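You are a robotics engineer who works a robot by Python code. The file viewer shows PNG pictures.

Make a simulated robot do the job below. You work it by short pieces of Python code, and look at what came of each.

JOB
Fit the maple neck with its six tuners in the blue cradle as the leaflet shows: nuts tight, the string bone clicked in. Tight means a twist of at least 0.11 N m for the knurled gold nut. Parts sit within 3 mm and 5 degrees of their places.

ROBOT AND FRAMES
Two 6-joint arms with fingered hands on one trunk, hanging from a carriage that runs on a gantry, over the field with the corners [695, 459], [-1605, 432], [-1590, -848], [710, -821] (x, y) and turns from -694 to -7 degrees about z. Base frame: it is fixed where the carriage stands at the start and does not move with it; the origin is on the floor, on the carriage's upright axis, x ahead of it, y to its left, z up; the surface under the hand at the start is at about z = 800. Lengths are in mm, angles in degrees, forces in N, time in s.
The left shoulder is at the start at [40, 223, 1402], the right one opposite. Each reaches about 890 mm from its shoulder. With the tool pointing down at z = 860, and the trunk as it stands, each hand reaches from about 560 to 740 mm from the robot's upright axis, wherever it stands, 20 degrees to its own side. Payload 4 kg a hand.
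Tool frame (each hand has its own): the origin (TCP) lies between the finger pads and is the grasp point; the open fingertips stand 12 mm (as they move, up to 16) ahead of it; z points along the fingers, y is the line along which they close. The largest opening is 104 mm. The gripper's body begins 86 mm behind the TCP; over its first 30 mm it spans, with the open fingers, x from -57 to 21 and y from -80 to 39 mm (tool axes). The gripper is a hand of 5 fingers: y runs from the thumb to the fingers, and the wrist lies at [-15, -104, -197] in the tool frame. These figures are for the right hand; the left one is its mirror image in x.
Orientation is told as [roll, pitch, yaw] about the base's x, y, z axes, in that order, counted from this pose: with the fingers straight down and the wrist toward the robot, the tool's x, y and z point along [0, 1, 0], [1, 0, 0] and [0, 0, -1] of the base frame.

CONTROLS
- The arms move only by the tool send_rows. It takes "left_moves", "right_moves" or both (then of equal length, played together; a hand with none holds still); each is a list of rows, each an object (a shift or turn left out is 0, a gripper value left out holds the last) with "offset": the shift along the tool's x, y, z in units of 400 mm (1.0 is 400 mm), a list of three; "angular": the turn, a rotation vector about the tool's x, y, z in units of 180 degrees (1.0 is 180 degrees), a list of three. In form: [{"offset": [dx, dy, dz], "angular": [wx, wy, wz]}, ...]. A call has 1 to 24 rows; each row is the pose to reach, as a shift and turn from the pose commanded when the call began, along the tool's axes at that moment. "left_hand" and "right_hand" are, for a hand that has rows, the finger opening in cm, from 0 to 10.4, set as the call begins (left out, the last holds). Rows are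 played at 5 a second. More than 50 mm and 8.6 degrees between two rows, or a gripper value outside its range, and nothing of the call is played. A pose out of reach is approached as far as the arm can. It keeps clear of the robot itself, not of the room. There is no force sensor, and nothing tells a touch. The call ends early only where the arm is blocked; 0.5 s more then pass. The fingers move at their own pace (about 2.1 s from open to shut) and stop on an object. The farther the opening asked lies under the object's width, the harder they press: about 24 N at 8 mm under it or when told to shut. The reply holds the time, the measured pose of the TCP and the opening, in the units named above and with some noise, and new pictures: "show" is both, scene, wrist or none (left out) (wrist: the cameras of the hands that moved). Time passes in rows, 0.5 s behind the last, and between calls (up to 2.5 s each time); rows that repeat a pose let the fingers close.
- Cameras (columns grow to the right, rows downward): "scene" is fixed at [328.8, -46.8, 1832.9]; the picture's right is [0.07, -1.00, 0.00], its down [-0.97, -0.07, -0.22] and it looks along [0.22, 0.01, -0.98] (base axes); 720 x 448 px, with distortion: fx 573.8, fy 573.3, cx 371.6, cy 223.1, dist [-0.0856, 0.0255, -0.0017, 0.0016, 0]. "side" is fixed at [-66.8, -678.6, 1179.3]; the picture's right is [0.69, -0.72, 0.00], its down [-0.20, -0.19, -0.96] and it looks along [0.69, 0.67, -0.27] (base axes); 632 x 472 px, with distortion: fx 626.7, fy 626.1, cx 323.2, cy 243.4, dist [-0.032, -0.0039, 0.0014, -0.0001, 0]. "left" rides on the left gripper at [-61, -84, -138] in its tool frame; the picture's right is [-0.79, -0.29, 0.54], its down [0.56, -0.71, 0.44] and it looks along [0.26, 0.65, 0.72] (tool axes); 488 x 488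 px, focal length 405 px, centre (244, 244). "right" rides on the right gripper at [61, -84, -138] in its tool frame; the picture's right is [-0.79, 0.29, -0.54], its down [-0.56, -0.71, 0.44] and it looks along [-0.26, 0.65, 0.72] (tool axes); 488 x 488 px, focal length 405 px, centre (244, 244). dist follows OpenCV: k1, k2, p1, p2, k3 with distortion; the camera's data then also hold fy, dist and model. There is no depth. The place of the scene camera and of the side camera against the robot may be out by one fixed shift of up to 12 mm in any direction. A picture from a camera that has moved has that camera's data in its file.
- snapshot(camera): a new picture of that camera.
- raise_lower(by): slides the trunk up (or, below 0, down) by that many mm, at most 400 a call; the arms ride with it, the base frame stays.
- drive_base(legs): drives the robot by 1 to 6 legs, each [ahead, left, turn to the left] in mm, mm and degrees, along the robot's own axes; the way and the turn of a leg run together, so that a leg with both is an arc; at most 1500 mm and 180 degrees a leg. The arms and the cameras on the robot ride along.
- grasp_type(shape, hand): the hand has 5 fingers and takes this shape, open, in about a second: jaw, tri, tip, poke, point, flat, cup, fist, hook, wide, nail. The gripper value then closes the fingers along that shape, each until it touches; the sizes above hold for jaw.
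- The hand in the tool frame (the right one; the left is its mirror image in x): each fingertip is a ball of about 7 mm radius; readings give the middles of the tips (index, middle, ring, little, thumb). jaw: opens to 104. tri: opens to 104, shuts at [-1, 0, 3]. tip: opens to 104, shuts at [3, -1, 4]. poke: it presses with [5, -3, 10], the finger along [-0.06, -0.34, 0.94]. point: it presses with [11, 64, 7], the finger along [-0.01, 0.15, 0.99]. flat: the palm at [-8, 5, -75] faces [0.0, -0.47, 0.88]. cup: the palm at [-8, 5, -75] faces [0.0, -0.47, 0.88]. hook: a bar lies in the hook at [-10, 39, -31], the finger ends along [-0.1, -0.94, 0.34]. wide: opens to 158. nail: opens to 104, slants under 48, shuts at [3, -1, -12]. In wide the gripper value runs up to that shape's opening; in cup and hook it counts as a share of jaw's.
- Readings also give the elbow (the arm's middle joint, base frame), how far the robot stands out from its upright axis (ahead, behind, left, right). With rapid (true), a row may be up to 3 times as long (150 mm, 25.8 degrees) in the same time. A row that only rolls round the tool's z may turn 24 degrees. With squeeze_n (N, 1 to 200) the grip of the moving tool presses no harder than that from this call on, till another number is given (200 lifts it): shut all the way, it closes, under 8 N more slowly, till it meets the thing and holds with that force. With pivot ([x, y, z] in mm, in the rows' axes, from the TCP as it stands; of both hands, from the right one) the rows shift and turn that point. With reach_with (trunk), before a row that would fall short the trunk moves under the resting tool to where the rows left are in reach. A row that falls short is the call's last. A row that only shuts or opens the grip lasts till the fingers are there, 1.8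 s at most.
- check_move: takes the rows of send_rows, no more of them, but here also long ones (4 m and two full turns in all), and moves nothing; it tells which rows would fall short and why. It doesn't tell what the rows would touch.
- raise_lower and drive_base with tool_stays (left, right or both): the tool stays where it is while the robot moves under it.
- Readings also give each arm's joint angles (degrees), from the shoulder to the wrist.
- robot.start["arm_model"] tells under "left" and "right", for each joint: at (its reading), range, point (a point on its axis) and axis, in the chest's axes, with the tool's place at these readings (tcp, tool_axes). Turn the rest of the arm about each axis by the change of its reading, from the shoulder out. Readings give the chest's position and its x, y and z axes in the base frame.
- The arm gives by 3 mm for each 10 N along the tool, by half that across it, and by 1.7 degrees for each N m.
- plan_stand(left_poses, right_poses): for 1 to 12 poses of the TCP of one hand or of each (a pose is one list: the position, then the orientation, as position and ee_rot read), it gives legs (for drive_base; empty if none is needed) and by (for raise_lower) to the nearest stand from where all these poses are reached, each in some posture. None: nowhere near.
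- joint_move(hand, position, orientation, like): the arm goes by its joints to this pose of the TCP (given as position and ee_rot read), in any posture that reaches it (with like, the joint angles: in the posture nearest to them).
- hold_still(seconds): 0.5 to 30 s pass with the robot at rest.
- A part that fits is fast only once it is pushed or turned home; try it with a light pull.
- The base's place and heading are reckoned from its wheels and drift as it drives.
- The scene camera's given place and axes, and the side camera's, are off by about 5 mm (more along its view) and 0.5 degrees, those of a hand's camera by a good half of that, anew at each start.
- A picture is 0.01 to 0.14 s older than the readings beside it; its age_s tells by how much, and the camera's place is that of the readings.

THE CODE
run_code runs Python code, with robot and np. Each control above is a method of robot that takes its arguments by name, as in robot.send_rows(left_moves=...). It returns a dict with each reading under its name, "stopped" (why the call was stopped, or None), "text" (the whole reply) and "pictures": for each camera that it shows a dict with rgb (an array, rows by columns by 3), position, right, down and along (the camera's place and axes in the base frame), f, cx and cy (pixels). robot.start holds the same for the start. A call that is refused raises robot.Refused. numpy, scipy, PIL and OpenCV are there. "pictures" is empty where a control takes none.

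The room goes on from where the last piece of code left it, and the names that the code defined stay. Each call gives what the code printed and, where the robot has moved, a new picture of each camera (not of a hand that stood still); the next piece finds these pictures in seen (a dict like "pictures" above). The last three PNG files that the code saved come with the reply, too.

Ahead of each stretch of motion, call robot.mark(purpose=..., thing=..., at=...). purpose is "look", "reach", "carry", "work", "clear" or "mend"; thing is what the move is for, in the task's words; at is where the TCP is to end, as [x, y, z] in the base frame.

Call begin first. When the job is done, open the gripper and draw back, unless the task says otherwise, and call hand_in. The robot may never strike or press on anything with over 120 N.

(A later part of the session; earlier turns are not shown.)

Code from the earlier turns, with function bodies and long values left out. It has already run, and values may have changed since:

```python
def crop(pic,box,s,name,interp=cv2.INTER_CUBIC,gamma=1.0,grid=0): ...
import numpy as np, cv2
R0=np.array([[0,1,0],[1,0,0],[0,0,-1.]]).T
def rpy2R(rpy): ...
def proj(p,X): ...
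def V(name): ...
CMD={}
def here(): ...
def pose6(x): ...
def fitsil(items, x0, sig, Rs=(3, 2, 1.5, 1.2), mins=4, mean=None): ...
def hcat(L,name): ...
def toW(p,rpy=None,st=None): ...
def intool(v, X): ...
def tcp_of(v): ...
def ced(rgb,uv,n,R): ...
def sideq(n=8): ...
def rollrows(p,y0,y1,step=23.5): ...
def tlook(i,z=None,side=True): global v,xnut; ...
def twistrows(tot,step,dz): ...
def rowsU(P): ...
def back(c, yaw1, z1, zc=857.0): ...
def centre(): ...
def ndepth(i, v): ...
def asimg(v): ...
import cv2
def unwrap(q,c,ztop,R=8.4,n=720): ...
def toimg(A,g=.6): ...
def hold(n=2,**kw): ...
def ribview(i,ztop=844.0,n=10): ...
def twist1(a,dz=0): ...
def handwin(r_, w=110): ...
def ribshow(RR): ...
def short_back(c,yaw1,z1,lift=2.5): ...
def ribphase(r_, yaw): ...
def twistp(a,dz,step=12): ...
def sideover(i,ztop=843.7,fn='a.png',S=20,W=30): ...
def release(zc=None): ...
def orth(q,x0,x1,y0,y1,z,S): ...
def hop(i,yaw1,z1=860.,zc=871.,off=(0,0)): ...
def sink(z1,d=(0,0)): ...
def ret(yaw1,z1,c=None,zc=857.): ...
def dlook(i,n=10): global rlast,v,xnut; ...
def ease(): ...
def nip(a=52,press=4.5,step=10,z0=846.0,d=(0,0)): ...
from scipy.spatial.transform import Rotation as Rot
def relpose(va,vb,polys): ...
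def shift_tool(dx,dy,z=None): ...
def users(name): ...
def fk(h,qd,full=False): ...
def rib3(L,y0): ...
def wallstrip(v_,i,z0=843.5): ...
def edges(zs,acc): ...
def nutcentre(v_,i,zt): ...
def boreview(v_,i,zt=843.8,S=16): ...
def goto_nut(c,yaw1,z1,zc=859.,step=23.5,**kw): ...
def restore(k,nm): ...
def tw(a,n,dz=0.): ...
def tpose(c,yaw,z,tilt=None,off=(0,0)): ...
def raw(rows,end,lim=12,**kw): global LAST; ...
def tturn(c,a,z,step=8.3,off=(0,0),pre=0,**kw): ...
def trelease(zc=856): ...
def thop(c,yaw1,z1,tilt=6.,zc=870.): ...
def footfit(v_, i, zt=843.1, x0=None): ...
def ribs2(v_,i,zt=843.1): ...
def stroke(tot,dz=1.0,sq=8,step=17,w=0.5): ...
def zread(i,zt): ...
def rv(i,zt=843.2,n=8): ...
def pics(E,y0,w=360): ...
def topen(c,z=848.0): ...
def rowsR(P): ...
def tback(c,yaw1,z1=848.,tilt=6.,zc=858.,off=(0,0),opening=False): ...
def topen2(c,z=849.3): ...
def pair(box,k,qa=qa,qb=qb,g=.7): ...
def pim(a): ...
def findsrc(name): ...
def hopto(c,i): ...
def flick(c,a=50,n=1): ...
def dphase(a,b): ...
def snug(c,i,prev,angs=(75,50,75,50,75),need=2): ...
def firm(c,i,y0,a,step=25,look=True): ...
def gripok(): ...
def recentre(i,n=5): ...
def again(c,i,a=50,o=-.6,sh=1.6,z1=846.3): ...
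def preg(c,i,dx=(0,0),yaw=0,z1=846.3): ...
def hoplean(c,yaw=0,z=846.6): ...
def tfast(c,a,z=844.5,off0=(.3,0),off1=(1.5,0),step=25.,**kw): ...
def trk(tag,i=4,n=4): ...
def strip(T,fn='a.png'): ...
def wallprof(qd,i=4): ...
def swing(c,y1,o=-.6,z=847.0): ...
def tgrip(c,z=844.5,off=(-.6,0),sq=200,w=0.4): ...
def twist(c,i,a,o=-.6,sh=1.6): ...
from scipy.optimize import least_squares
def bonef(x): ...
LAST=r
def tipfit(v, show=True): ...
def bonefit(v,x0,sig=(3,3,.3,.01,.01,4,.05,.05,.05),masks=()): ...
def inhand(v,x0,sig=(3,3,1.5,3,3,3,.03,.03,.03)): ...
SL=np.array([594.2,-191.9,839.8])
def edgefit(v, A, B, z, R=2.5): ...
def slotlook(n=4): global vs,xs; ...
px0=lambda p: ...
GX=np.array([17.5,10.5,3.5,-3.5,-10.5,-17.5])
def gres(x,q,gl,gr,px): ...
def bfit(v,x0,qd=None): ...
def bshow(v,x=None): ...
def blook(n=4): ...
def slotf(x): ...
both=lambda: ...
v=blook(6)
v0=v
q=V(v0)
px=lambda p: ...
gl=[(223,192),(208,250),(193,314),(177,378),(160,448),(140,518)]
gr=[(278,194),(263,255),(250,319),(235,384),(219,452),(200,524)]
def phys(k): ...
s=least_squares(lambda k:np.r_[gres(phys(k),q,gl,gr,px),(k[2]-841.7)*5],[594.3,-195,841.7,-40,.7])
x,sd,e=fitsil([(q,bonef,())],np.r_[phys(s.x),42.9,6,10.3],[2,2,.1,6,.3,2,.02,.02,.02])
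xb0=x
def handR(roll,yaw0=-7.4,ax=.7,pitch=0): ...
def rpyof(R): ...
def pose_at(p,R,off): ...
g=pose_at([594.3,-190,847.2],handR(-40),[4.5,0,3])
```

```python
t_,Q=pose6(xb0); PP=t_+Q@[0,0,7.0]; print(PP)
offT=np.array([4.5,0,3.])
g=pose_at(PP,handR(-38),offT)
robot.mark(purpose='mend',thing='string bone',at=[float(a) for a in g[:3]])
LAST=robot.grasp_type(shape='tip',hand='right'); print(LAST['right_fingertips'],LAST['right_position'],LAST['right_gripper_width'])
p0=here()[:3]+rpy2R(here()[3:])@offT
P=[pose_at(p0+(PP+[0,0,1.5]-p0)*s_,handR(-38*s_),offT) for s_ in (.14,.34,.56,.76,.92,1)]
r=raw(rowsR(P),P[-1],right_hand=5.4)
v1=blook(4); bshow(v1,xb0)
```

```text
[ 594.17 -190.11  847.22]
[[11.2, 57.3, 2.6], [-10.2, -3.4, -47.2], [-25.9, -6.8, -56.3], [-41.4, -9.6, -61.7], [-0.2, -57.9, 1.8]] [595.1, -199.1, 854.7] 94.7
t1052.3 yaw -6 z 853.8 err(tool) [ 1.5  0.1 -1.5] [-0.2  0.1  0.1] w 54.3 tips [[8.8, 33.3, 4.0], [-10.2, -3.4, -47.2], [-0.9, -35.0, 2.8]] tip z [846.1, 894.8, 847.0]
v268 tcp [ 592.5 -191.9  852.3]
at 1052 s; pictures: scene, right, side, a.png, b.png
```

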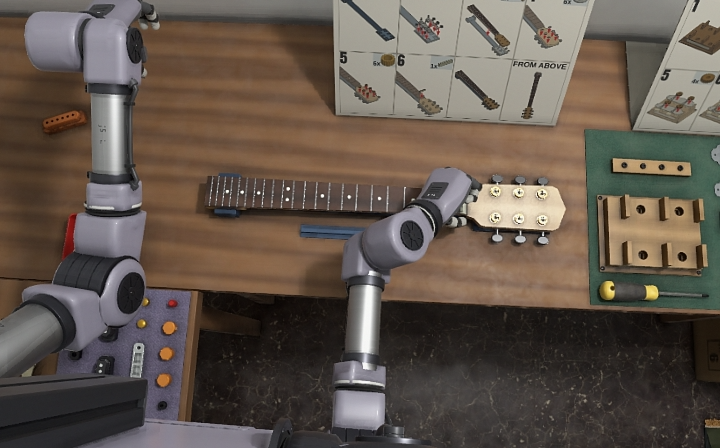

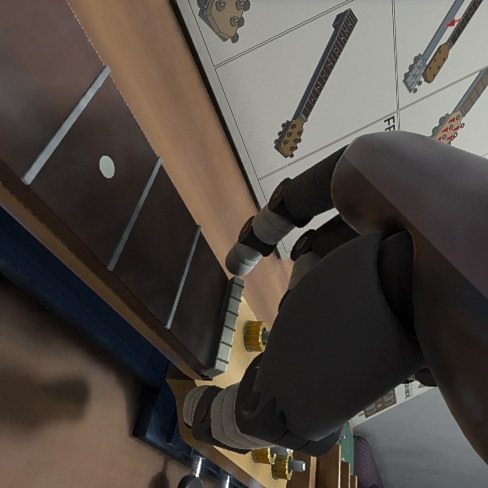

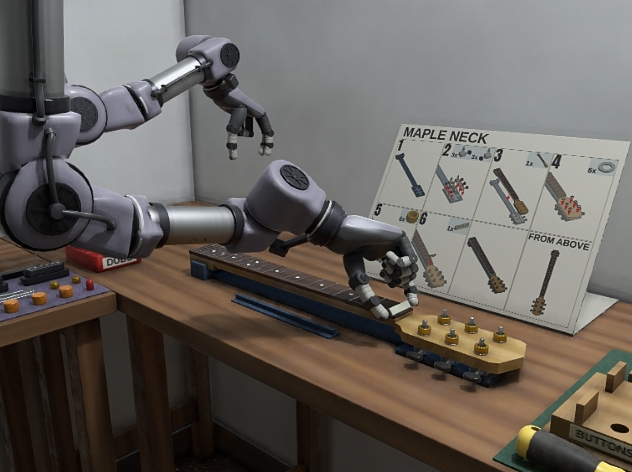

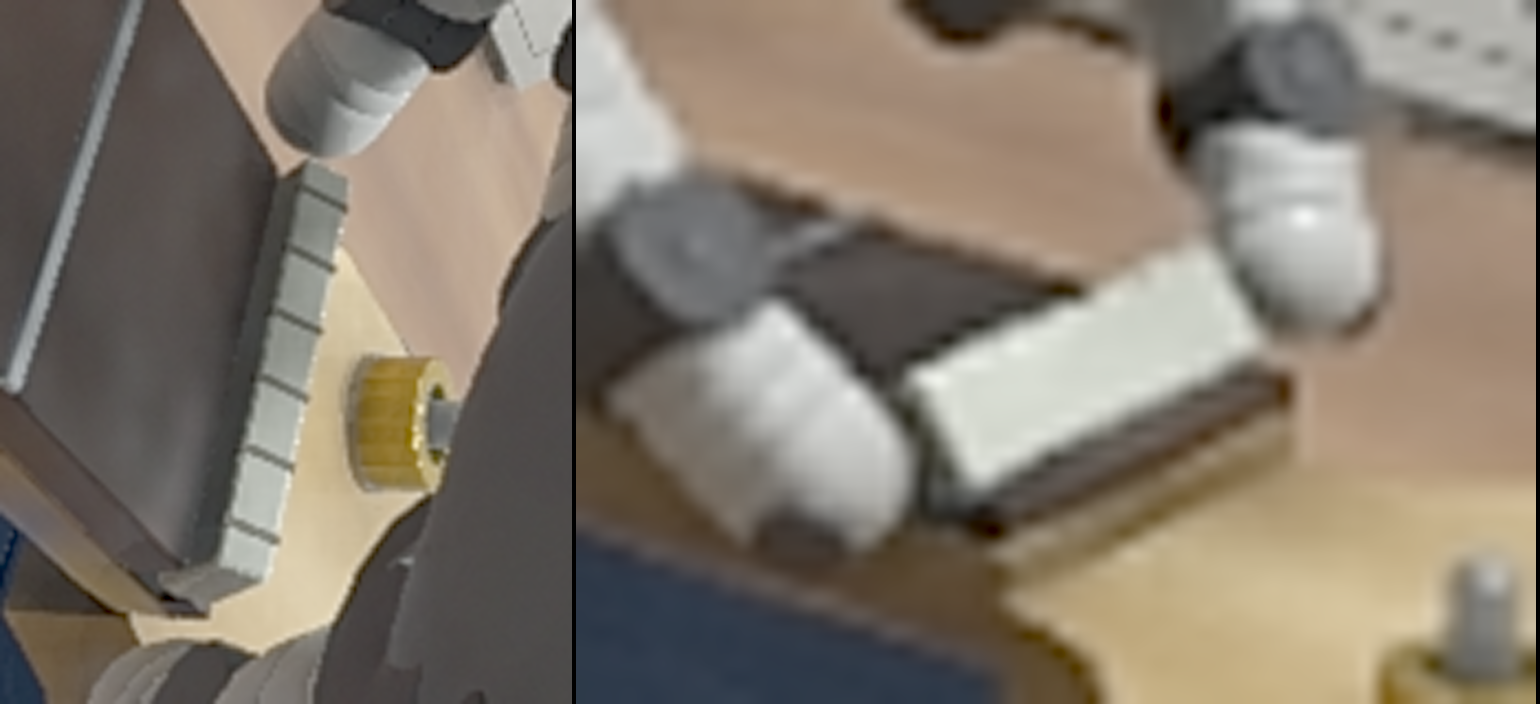

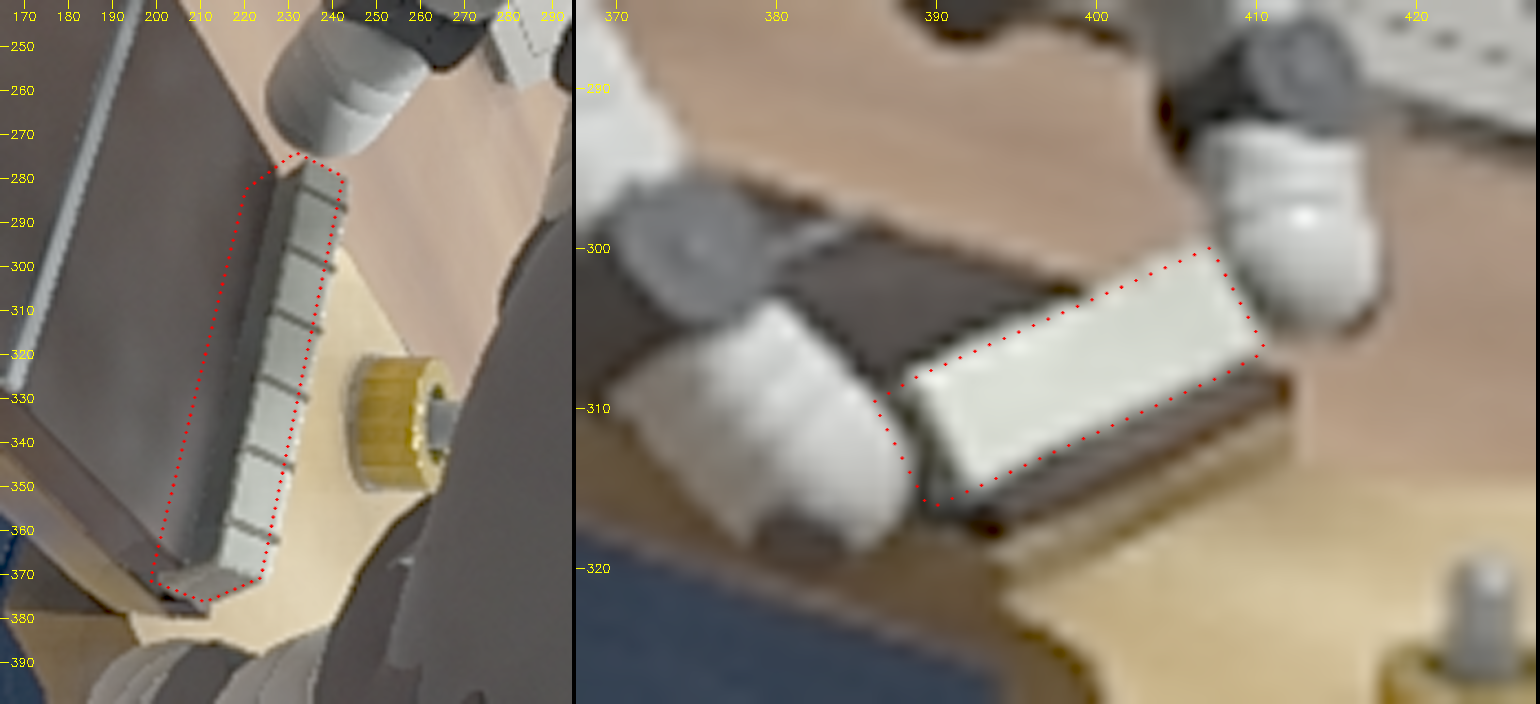

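```python
q1=V(v1); q0=V(v0)
gl1=[(300,187),(288,247),(273,311),(257,379),(241,448),(224,522)]; gr1=[(347,209),(335,270),(323,331),(307,397),(294,466),(279,541)]
def gfit_lines(q,x,z=10.3):
    # groove middles, refined as dark ridges
    t_,Q=pose6(x); g=cv2.GaussianBlur(np.asarray(q['rgb'],np.float32).mean(2),(0,0),.5); out=[]
    from scipy.ndimage import map_coordinates
    for gx in GX:
        A=proj(q,t_+Q@[gx,2,z])[0]; B=proj(q,t_+Q@[gx,-2,z])[0]; d=(B-A)/np.linalg.norm(B-A); n=np.array([-d[1],d[0]]); o=np.arange(-3.5,3.6,.1)
        pr=np.mean([map_coordinates(g,((A+(B-A)*s)[None]+o[:,None]*n)[:,::-1].T,order=3) for s in np.linspace(0,1,7)],0); out.append(((A+B)/2+n*o[np.argmin(pr)],n))
    return out
s=least_squares(lambda k:np.r_[gres(np.r_[k[:4],0,k[4]],q1,gl1,gr1,px),(k[:3]-xb0[:3])*.5,(k[3]+38.3)*.2],[594.3,-195,841.7,-40,.7]); print(np.round(s.x,1),np.round(np.std(s.fun),2))
x1=np.r_[s.x[:4],0,s.x[4],42.9,6,10.3]
t,R=tcp_of(v1); t_,Q=pose6(x1)
print('pinch point in tool',np.round(intool(v1,t_+Q@[0,0,7]),1),'ends',np.round(intool(v1,t_+Q@[21.45,0,7]),1),np.round(intool(v1,t_+Q@[-21.45,0,7]),1))
print('cam ray in tool',np.round(R.T@(t_-q1['position'])/np.linalg.norm(t_-q1['position']),2))
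T=np.array(LAST['right_fingertips']); print(T[[0,4]])
def ball(q,X,r,n=40):
    th=np.linspace(0,2*np.pi,n); w=X-q['position']; w/=np.linalg.norm(w); e1=q['right']-w*(q['right']@w); e1/=np.linalg.norm(e1); e2=np.cross(w,e1)
    return proj(q,X+r*(np.outer(np.cos(th),e1)+np.outer(np.sin(th),e2)))
def over(q,box,s,pts,gamma=.55):
    a=crop(q,box,s,None,gamma=gamma)
    for col,U in pts:
        for u in U: cv2.circle(a,(int((u[0]-box[0]+.5)*s),int((u[1]-box[1]+.5)*s)),1,col,-1)
    return a
def edges(x):
    t_,Q=pose6(x); E=[]; s=np.linspace(0,1,14)[:,None]; C=lambda a,b,c:np.array([a*x[6]/2,b*x[7]/2,c*x[8]])
    for a,b in [((1,1,1),(-1,1,1)),((1,-1,1),(-1,-1,1)),((1,1,1),(1,-1,1)),((-1,1,1),(-1,-1,1)),((-1,1,1),(-1,1,0)),((-1,-1,1),(-1,-1,0)),((-1,1,0),(-1,-1,0)),((1,1,1),(1,1,0)),((1,-1,1),(1,-1,0))]:
        n_=30 if a[0]!=b[0] else 6; s=np.linspace(0,1,n_)[:,None]; E.append(C(*a)*(1-s)+C(*b)*s)
    return t_+np.vstack(E)@Q.T
def show2(v,x,name='a.png'):
    q=V(v); t,R=tcp_of(v); T=np.array(LAST['right_fingertips']); qd=sideq(6); u=proj(qd,SL+[0,0,4])[0].astype(int); ims=[]
    for q_,b,s in ((q,(170,240,300,430),4.4),(qd,(u[0]-30,u[1]-28,u[0]+30,u[1]+24),16)):
        ims.append(over(q_,b,s,[((255,0,0),proj(q_,edges(x))),((0,255,0),ball(q_,t+R@T[0],7)),((0,255,255),ball(q_,t+R@T[4],8))]))
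    hcat(ims,name)
show2(v1,x1)
```

```text
[ 593.7 -194.2  842.9  -37.6    0.8] 0.47
pinch point in tool [4.  0.6 1.8] ends [ 7.1 21.8  1.9] [  0.9 -20.6   1.7]
cam ray in tool [-0.31  0.47  0.82]
[[  8.8  33.3   4. ]
 [ -0.9 -35.    2.8]]
at 1052 s; pictures: a.png
```

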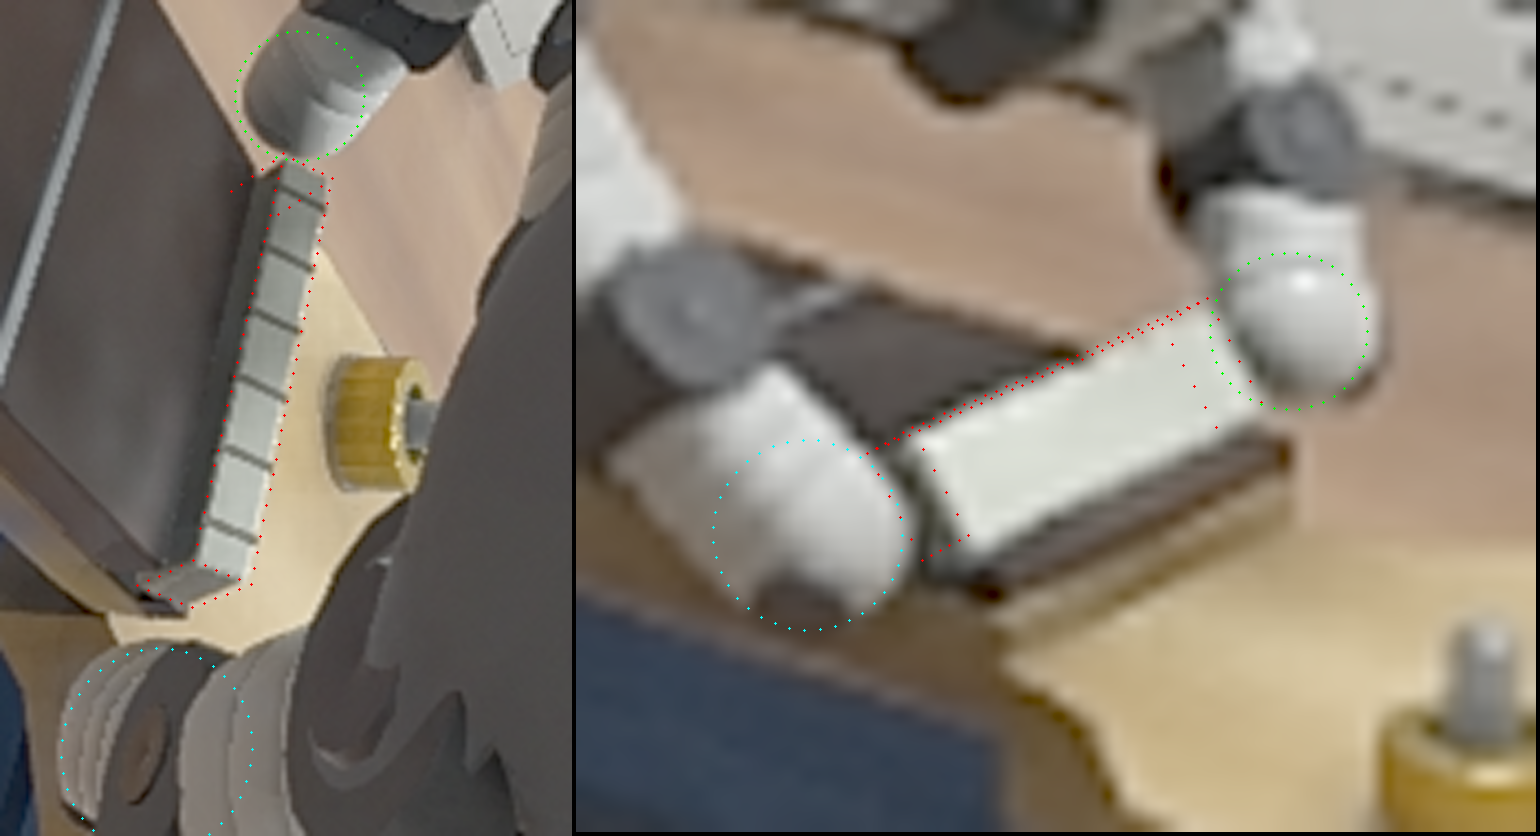

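```python
def shiftT(d):
    g=here(); g[:3]+=rpy2R(g[3:])@np.array(d,float); return g
def gpose(v,x0,sig=(2,2,2,1.,.05,1.)):
    # bone pose from its grooves and outline in one hand view
    q=V(v); x=np.array(x0,float)
    def groove_pts(x): 
        t_,Q=pose6(x); return proj(q,t_+np.c_[GX,np.zeros(6),np.full(6,10.3)]@Q.T)
    for it in range(2):
        G=gfit_lines(q,x)
        s=least_squares(lambda k:np.r_[[(groove_pts(np.r_[k,x[6:]])[i]-G[i][0])@G[i][1] for i in range(6)],(k-np.array(x0[:6]))/np.array(sig)*.3],x[:6]); x[:6]=s.x
    return x,np.round(s.fun[:6],2)
g=shiftT([0,.9,-1.6]); r=raw(rowsR([g]),g,right_hand=4.9)
v2=blook(4); show2(v2,x1); t_,Q=pose6(x1)
print('ends',np.round(intool(v2,t_+Q@[21.45,0,7]),1),np.round(intool(v2,t_+Q@[-21.45,0,7]),1))
```

```text
t1052.9 yaw -6 z 855.2 err(tool) [-0.6  0.4 -1.2] [-0.1  0.1 -0.1] w 47.2 tips [[8.1, 28.6, 3.5], [-10.0, -3.8, -47.8], [-0.1, -30.0, 2.3]] tip z [849.4, 898.0, 850.2]
Traceback (most recent call last):
  File "code350", line 13, in <module>
    v2=blook(4); show2(v2,x1); t_,Q=pose6(x1)
  File "code340", line 16, in blook
    v_=look(n,R=4,show=False,sig=(.6,.1)); OBS[:]=[o for o in OBS if o[0]!=v_]; print(v_,'tcp',np.round(tcp_of(v_)[0],1)); return v_
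  File "code119", line 22, in meas
    return meas1(q,k,R,sh)
  File "code115", line 24, in meas
    Xc,N=circ(X,3.0); f=fitshape(q,Xc,N,X,-1,min(R+1,max(1.5,2.5*q['f']/c[2])),sh)
                        ~~~~~~~~^^^^^^^^^^^^^^^^^^^^^^^^^^^^^^^^^^^^^^^^^^^^^^^^^^
TypeError: edges() takes 1 positional argument but 6 were given
at 1053 s; pictures: scene, right, side
```

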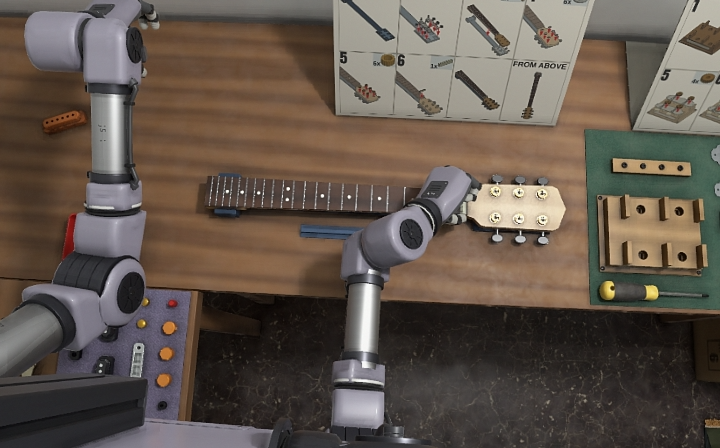

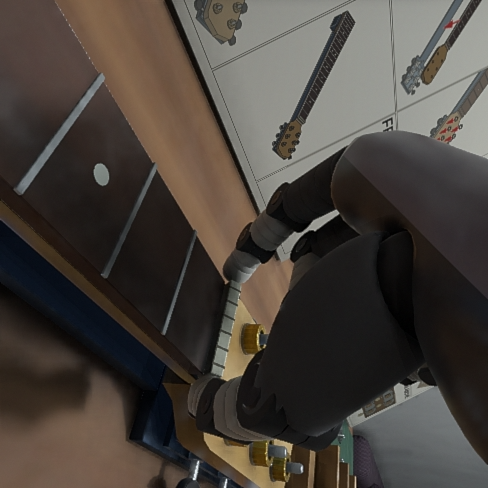

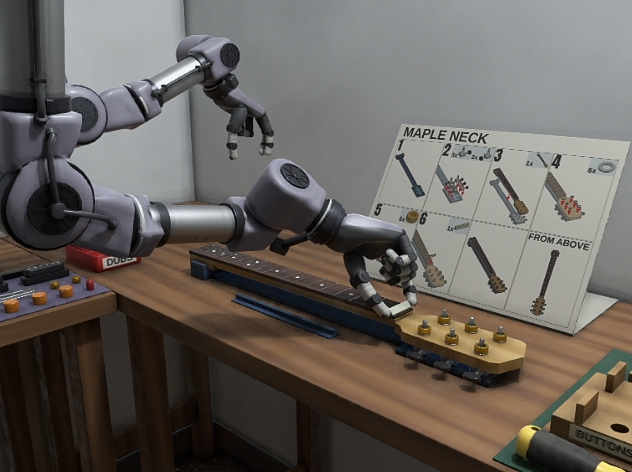

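```python
bedges=edges
for n in ('edges','ball','over','show2','shiftT','gpose','phys','handR','rpyof','pose_at'):
    print(n,[(i,s[:60]) for i,s in findsrc(n)])
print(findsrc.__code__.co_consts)
```

```text
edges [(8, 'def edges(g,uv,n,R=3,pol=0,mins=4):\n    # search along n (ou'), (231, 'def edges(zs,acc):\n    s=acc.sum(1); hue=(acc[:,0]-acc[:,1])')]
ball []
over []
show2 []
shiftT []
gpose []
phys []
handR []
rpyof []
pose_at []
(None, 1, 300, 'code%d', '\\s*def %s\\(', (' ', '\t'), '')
at 1053 s; pictures: none, as the robot has not moved
```

```python
exec(findsrc('edges')[0][1],globals())
def show2(v,x,name='a.png'):
    q=V(v); t,R=tcp_of(v); T=np.array(LAST['right_fingertips']); qd=sideq(6); u=proj(qd,SL+[0,0,4])[0].astype(int); ims=[]
    for q_,b,s in ((q,(170,240,300,430),4.4),(qd,(u[0]-30,u[1]-28,u[0]+30,u[1]+24),16)):
        ims.append(over(q_,b,s,[((255,0,0),proj(q_,bedges(x))),((0,255,0),ball(q_,t+R@T[0],7)),((0,255,255),ball(q_,t+R@T[4],8))]))
    hcat(ims,name)
v2=blook(4); show2(v2,x1); t_,Q=pose6(x1)
print('ends',np.round(intool(v2,t_+Q@[21.45,0,7]),1),np.round(intool(v2,t_+Q@[-21.45,0,7]),1))
crop(V(v2),(190,250,270,400),6,'b.png',gamma=.5)
```

```text
v270 tcp [ 595.4 -191.5  853. ]
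ends [ 6.9 19.   2.7] [  0.6 -23.5   2.5]
at 1053 s; pictures: a.png, b.png
```

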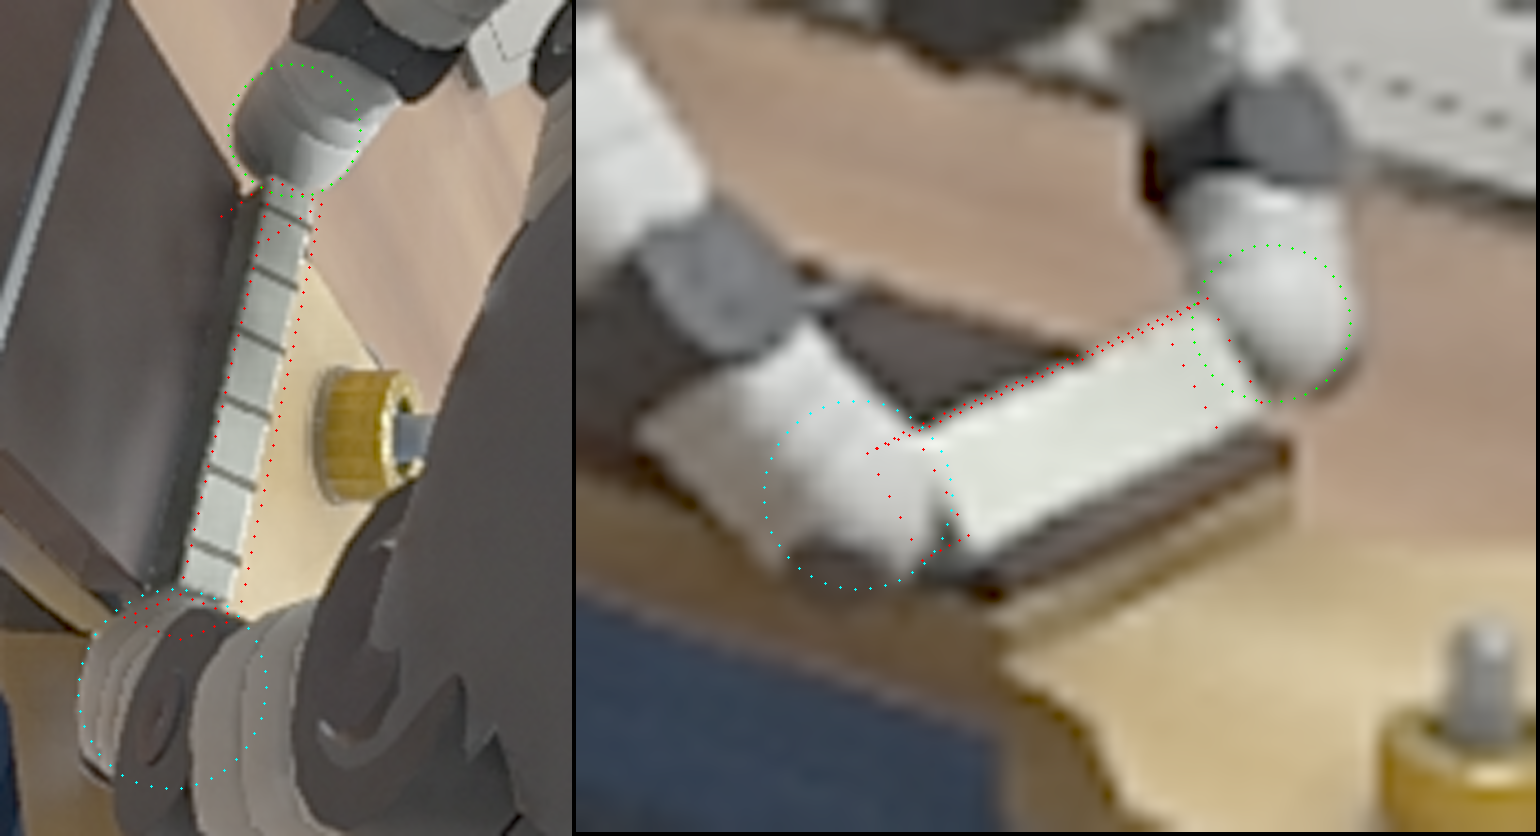

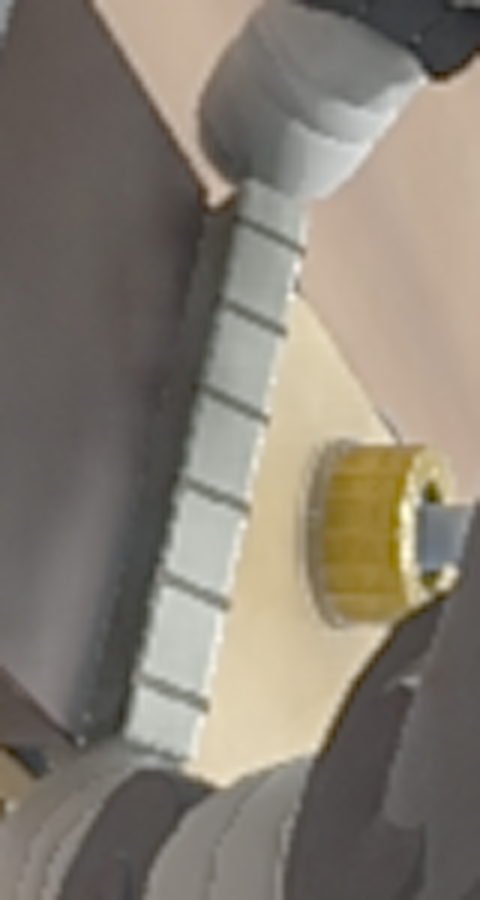

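```python
from scipy.ndimage import map_coordinates
def topfit(v,x0,sig=(1.5,1.5,1.5,2.,.5,1.),use=(1,-1),show=False):
    # bone from grooves + the two long edges of its top
    q=V(v); rgb=np.asarray(q['rgb'],np.float32); x=np.array(x0,float); m0=x[:6].copy()
    xs_=np.array([20,14,13,15,7,6,8,0,1,-1,-7,-6,-8,-14,-13,-15,-20.])
    for Rr in (3,2,1.5):
        G=gfit_lines(q,x); t_,Q=pose6(x); D=[]
        for sgn in use:
            L=np.c_[xs_,np.full(len(xs_),3.*sgn),np.full(len(xs_),10.3)]; uv=proj(q,t_+L@Q.T); d=uv[0]-uv[-1]; d/=np.linalg.norm(d); n=np.tile([-d[1],d[0]],(len(uv),1))
            off,st_=ced(rgb,uv,n,Rr); ok=st_>2; D.append((L[ok],(uv+off[:,None]*n)[ok],n[ok]))
        def res(k):
            t_,Q=pose6(k); gp=proj(q,t_+np.c_[GX,np.zeros(6),np.full(6,10.3)]@Q.T)
            r=[2*(gp[i]-G[i][0])@G[i][1] for i in range(6)]
            for L,U,n in D: r+=list(((proj(q,t_+L@Q.T)-U)*n).sum(1))
            r=np.array(r); return np.r_[np.sign(r)*.4*np.sqrt(np.log1p((r/.4)**2))/.4,(k-m0)/np.array(sig)]
        s=least_squares(res,x[:6]); x[:6]=s.x
    t,R=tcp_of(v); t_,Q=pose6(x); ax=R.T@Q
    print(v,'bone',np.round(x[:6],1),'rms',np.round(np.std(s.fun[:-6])*.4,2),'| ends at 7 in tool',np.round(intool(v,t_+Q@[21.45,0,7]),1),np.round(intool(v,t_+Q@[-21.45,0,7]),1),'roll in hand',np.round(np.degrees(np.arcsin(ax[2,1])),1))
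    return x
xa=topfit(v1,x1); xb=topfit(v2,x1); x00=topfit(v0,xb0); show2(v2,xb); print(LAST['right_position'],toW(LAST['right_position']),here())
```

```text
v268 bone [ 593.4 -193.2  842.8  -36.2   -0.1    1.4] rms 0.32 | ends at 7 in tool [ 8.  21.4  1.3] [  1.3 -21.    1.2] roll in hand -1.9
v270 bone [ 594.7 -193.2  841.6  -30.7   -0.2    1.4] rms 0.37 | ends at 7 in tool [ 7.9 19.9  3.1] [  1.3 -22.5   3.1] roll in hand -7.3
v267 bone [ 593.8 -194.   843.   -38.3   -0.2    0.6] rms 0.29 | ends at 7 in tool [11.  20.6  5.1] [  4.8 -21.9   5.1] roll in hand 38.1
[595.7, -191.9, 854.6] [ 594.72 -192.12  854.6 ] [ 594.44 -190.88  855.16  -37.72   -4.98   -5.7 ]
at 1053 s; pictures: a.png
```

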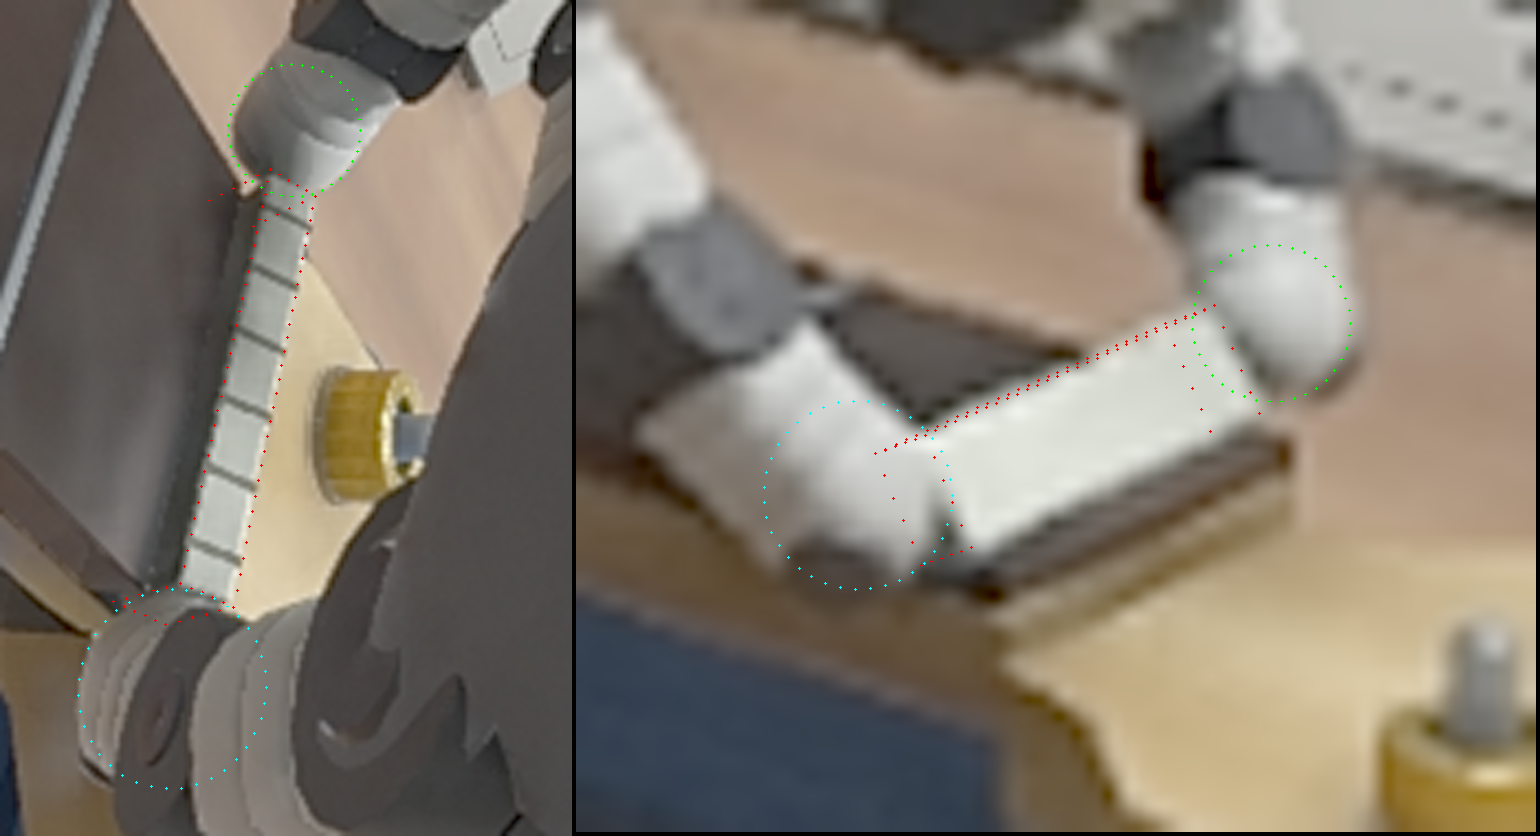

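```python
r=hold(1,right_hand=0,squeeze_n=2)
v3=blook(4); x3=topfit(v3,np.r_[xb[:3],-37,0,1,xb[6:]],sig=(1.5,1.5,1.5,.7,.5,1.)); show2(v3,x3); crop(V(v3),(190,250,270,400),6,'b.png',gamma=.5)
```

```text
t1054.0 yaw -6 z 855.2 err(tool) [-2.8  1.6 -0.4] [-0.2 -0.1 -0.2] w 31.9 tips [[7.3, 21.9, 4.8], [-9.7, -4.6, -48.5], [-1.0, -27.5, 3.0]] tip z [850.4, 900.4, 852.6]
v271 tcp [ 595.6 -191.8  855.8]
v271 bone [ 594.  -192.1  841.1  -36.8   -0.4    0.7] rms 0.37 | ends at 7 in tool [11.6 18.4  4.7] [  5.2 -24.    4.7] roll in hand -1.4
at 1054 s; pictures: scene, right, side, a.png, b.png
```

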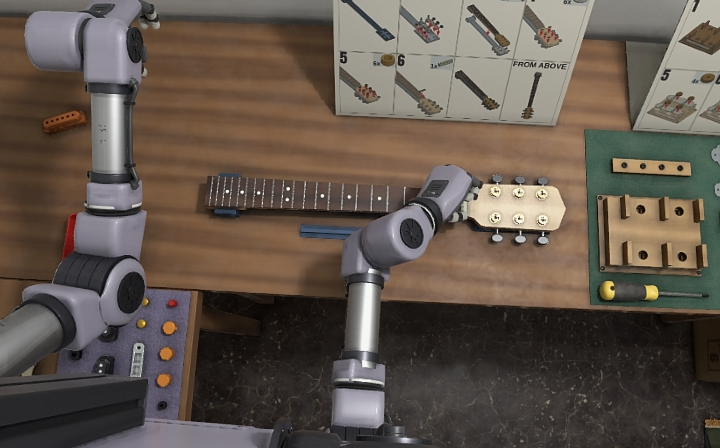

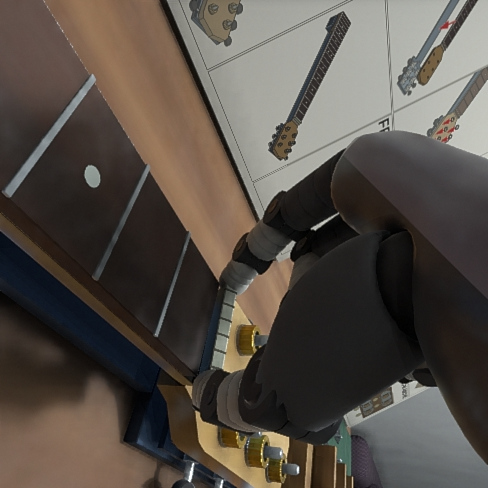

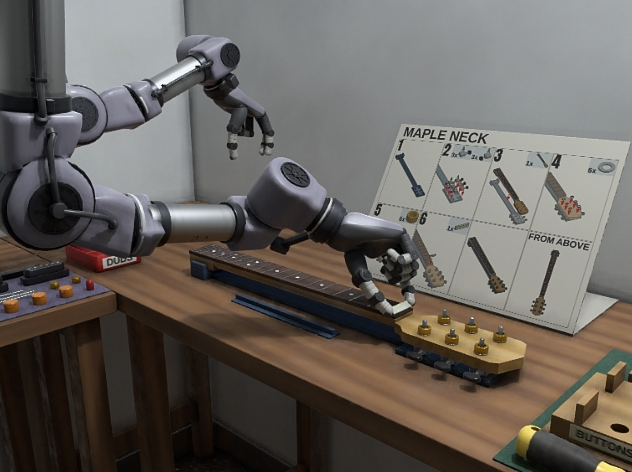

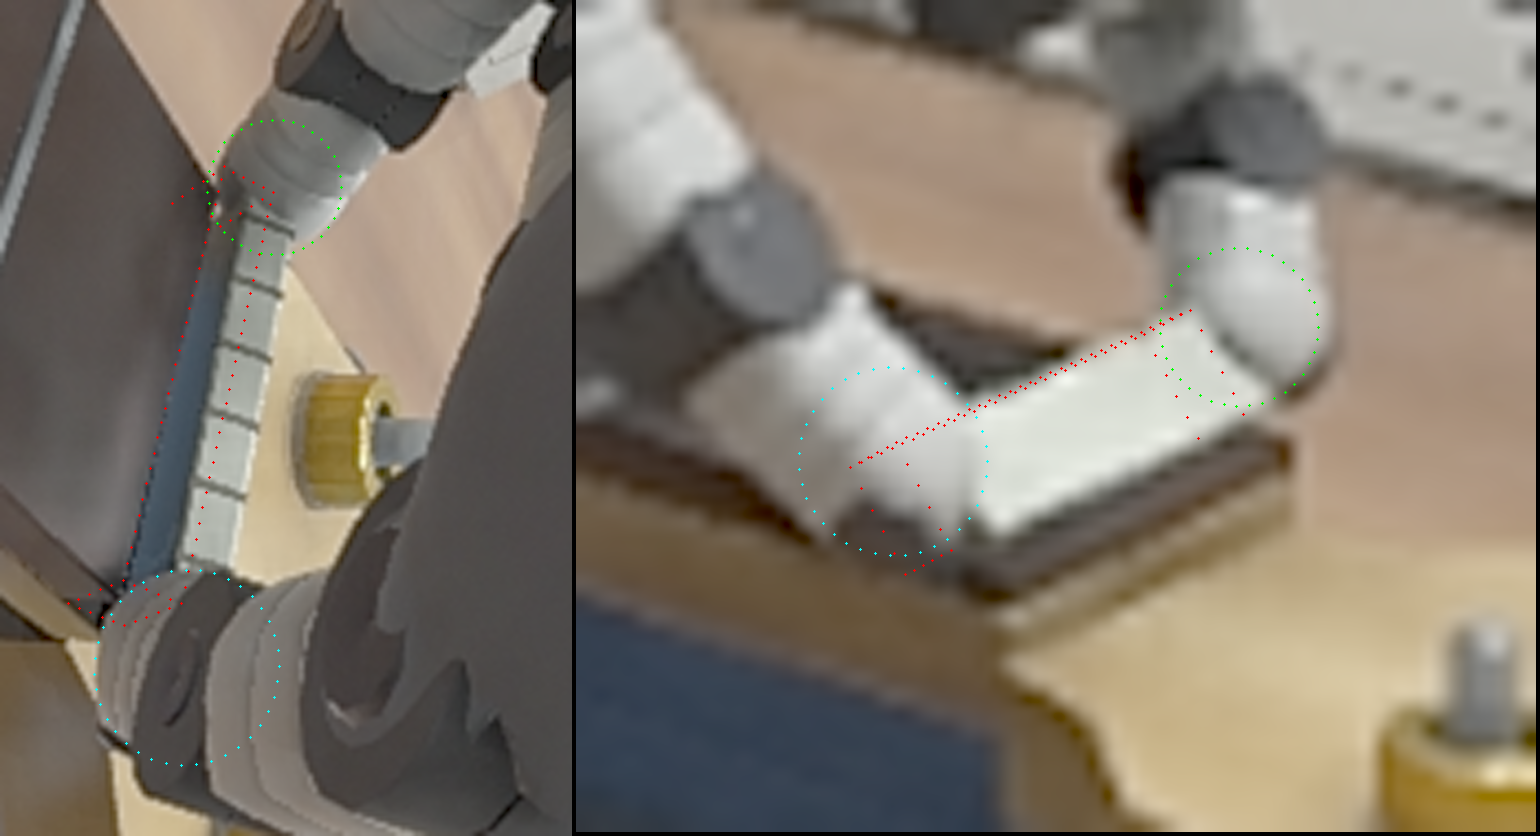

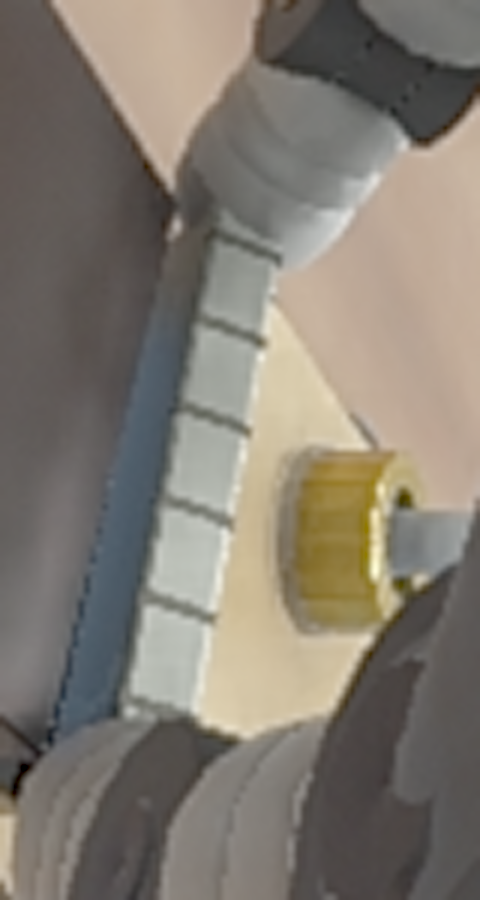

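```python
s_=robot.snapshot(camera='right'); print({k:s_[k] for k in s_ if k.startswith('right_') and k not in('right_joint angles',)})
def gfit(v,gl,gr,box,s,x0,sig=(2,2,2,15,3,3)):
    q=V(v); px_=lambda p:[p[0]/s+box[0]-.5,p[1]/s+box[1]-.5]
    def res(k):
        t_,Q=pose6(k); r=[]
        for i,(a,b) in enumerate(zip(gl,gr)):
            if a is not None: r+=list(proj(q,t_+Q@[GX[i],3,10.3])[0]-px_(a))
            if b is not None: r+=list(proj(q,t_+Q@[GX[i],-3,10.3])[0]-px_(b))
        return np.r_[np.array(r)/.4,(k-np.array(x0[:6]))/np.array(sig)]
    s0=least_squares(res,x0[:6]); x=np.r_[s0.x,42.9,6,10.3]; sd=np.sqrt(np.diag(np.linalg.inv(s0.jac.T@s0.jac)))
    t,R=tcp_of(v); t_,Q=pose6(x); ax=R.T@Q
    print(v,'bone',np.round(x[:6],1),np.round(sd,1),'| ends at 7 in tool',np.round(intool(v,t_+Q@[21.45,0,7]),1),np.round(intool(v,t_+Q@[-21.45,0,7]),1),'roll in hand',np.round(np.degrees(np.arcsin(ax[2,1])),1)); return x
x3=gfit(v3,[(213,233),(197,318),(177,406),(160,500),(143,598),(125,702)],[(281,260),(265,343),(250,433),(234,524),(217,620),None],(190,250),6,np.r_[594.3,-195,843,-36,0,.7])
show2(v3,x3)
```

```text
{}
v271 bone [ 595.1 -196.8  843.   -38.7   -2.5    4.6] [0.7 1.1 0.6 1.8 1.1 0.8] | ends at 7 in tool [ 8.2 19.7  5.4] [ -0.5 -22.3   6.8] roll in hand 0.6
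at 1054 s; pictures: a.png
```

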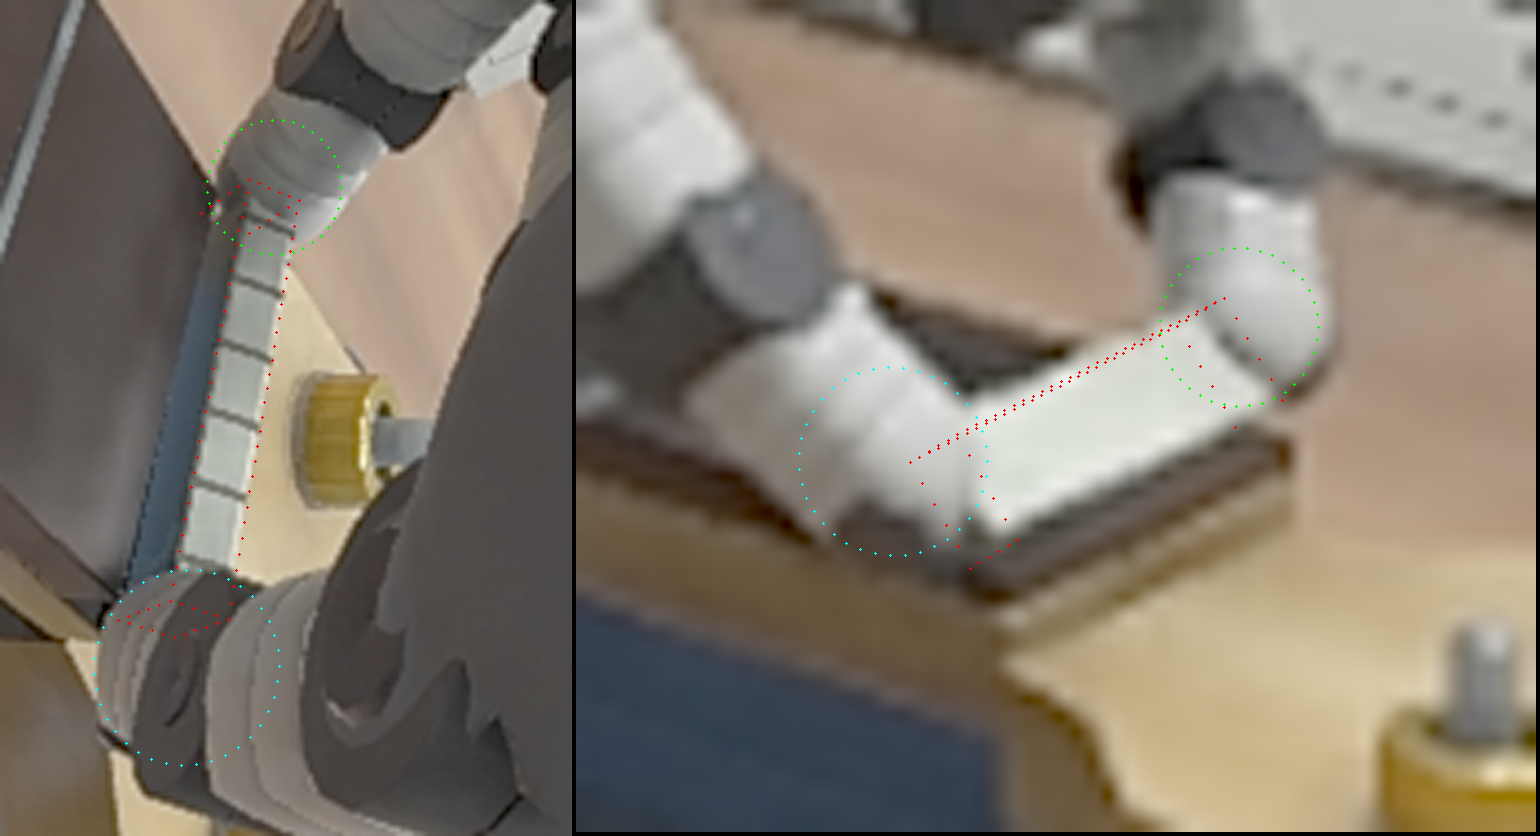

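```python
def jfit(v,x0,sig=(2,2,2,6,3,3),qd=None,xr=(-12,14),Rs=(3,2,1.5),sw=1.0,quiet=False):
    # grooves and top edges in the hand view + the upper and lower edge of the head-side face in the side view
    q=V(v); rgb=np.asarray(q['rgb'],np.float32); x=np.array(x0,float); m0=x[:6].copy()
    xs_=np.array([14,13,15,7,6,8,0,1,-1,-7,-6,-8,-14,-13,-15.]); xd=np.linspace(*xr,12)
    for Rr in Rs:
        G=gfit_lines(q,x); t_,Q=pose6(x); D=[]
        jobs=[(q,np.c_[xs_,np.full(len(xs_),3.*sg),np.full(len(xs_),10.3)],Rr,1.) for sg in (1,-1)]
        if qd is not None: jobs+=[(qd,np.c_[xd,np.full(12,-3.),np.full(12,zz)],max(1,Rr*.5),sw) for zz in (10.3,0)]
        for q_,L,R_,w in jobs:
            uv=proj(q_,t_+L@Q.T); d=uv[0]-uv[-1]; d/=np.linalg.norm(d); n=np.tile([-d[1],d[0]],(len(uv),1))
            off,st_=ced(np.asarray(q_['rgb'],np.float32),uv,n,R_); ok=st_>2; D.append((q_,L[ok],(uv+off[:,None]*n)[ok],n[ok],w))
        def res(k):
            t_,Q=pose6(k); gp=proj(q,t_+np.c_[GX,np.zeros(6),np.full(6,10.3)]@Q.T)
            r=[2*(gp[i]-G[i][0])@G[i][1] for i in range(6)]
            for q_,L,U,n,w in D:
                if len(L): r+=list(w*((proj(q_,t_+L@Q.T)-U)*n).sum(1))
            r=np.array(r); return np.r_[np.sign(r)*np.sqrt(np.log1p((r/.4)**2)),(k-m0)/np.array(sig)]
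        s=least_squares(res,x[:6]); x[:6]=s.x
    t,R=tcp_of(v); t_,Q=pose6(x); ax=R.T@Q; sd=np.sqrt(np.diag(np.linalg.inv(s.jac.T@s.jac)))
    if not quiet: print(v,'bone',np.round(x[:6],1),np.round(sd,1),'rms',np.round(np.std(s.fun[:-6])*.4,2),'| ends at 7 in tool',np.round(intool(v,t_+Q@[21.45,0,7]),1),np.round(intool(v,t_+Q@[-21.45,0,7]),1),'roll in hand',np.round(np.degrees(np.arcsin(ax[2,1])),1))
    return x
qd3=sideq(12); x3b=jfit(v3,np.r_[594.6,-196,843.6,-38,-1,3,42.9,6,10.3],qd=qd3,xr=(-12,8)); show2(v3,x3b)
print([k for k in s_ if k!='pictures'], s_['text'][:900])
```

```text
v271 bone [ 594.1 -193.6  842.6  -26.7   -0.1    3.5] [0.1 0.3 0.1 1.3 0.4 0.5] rms 0.28 | ends at 7 in tool [ 9.2 18.8  4.5] [  0.9 -23.2   4.7] roll in hand -11.5
['stopped', 'text', 'taken'] taken
at 1054 s; pictures: a.png
```

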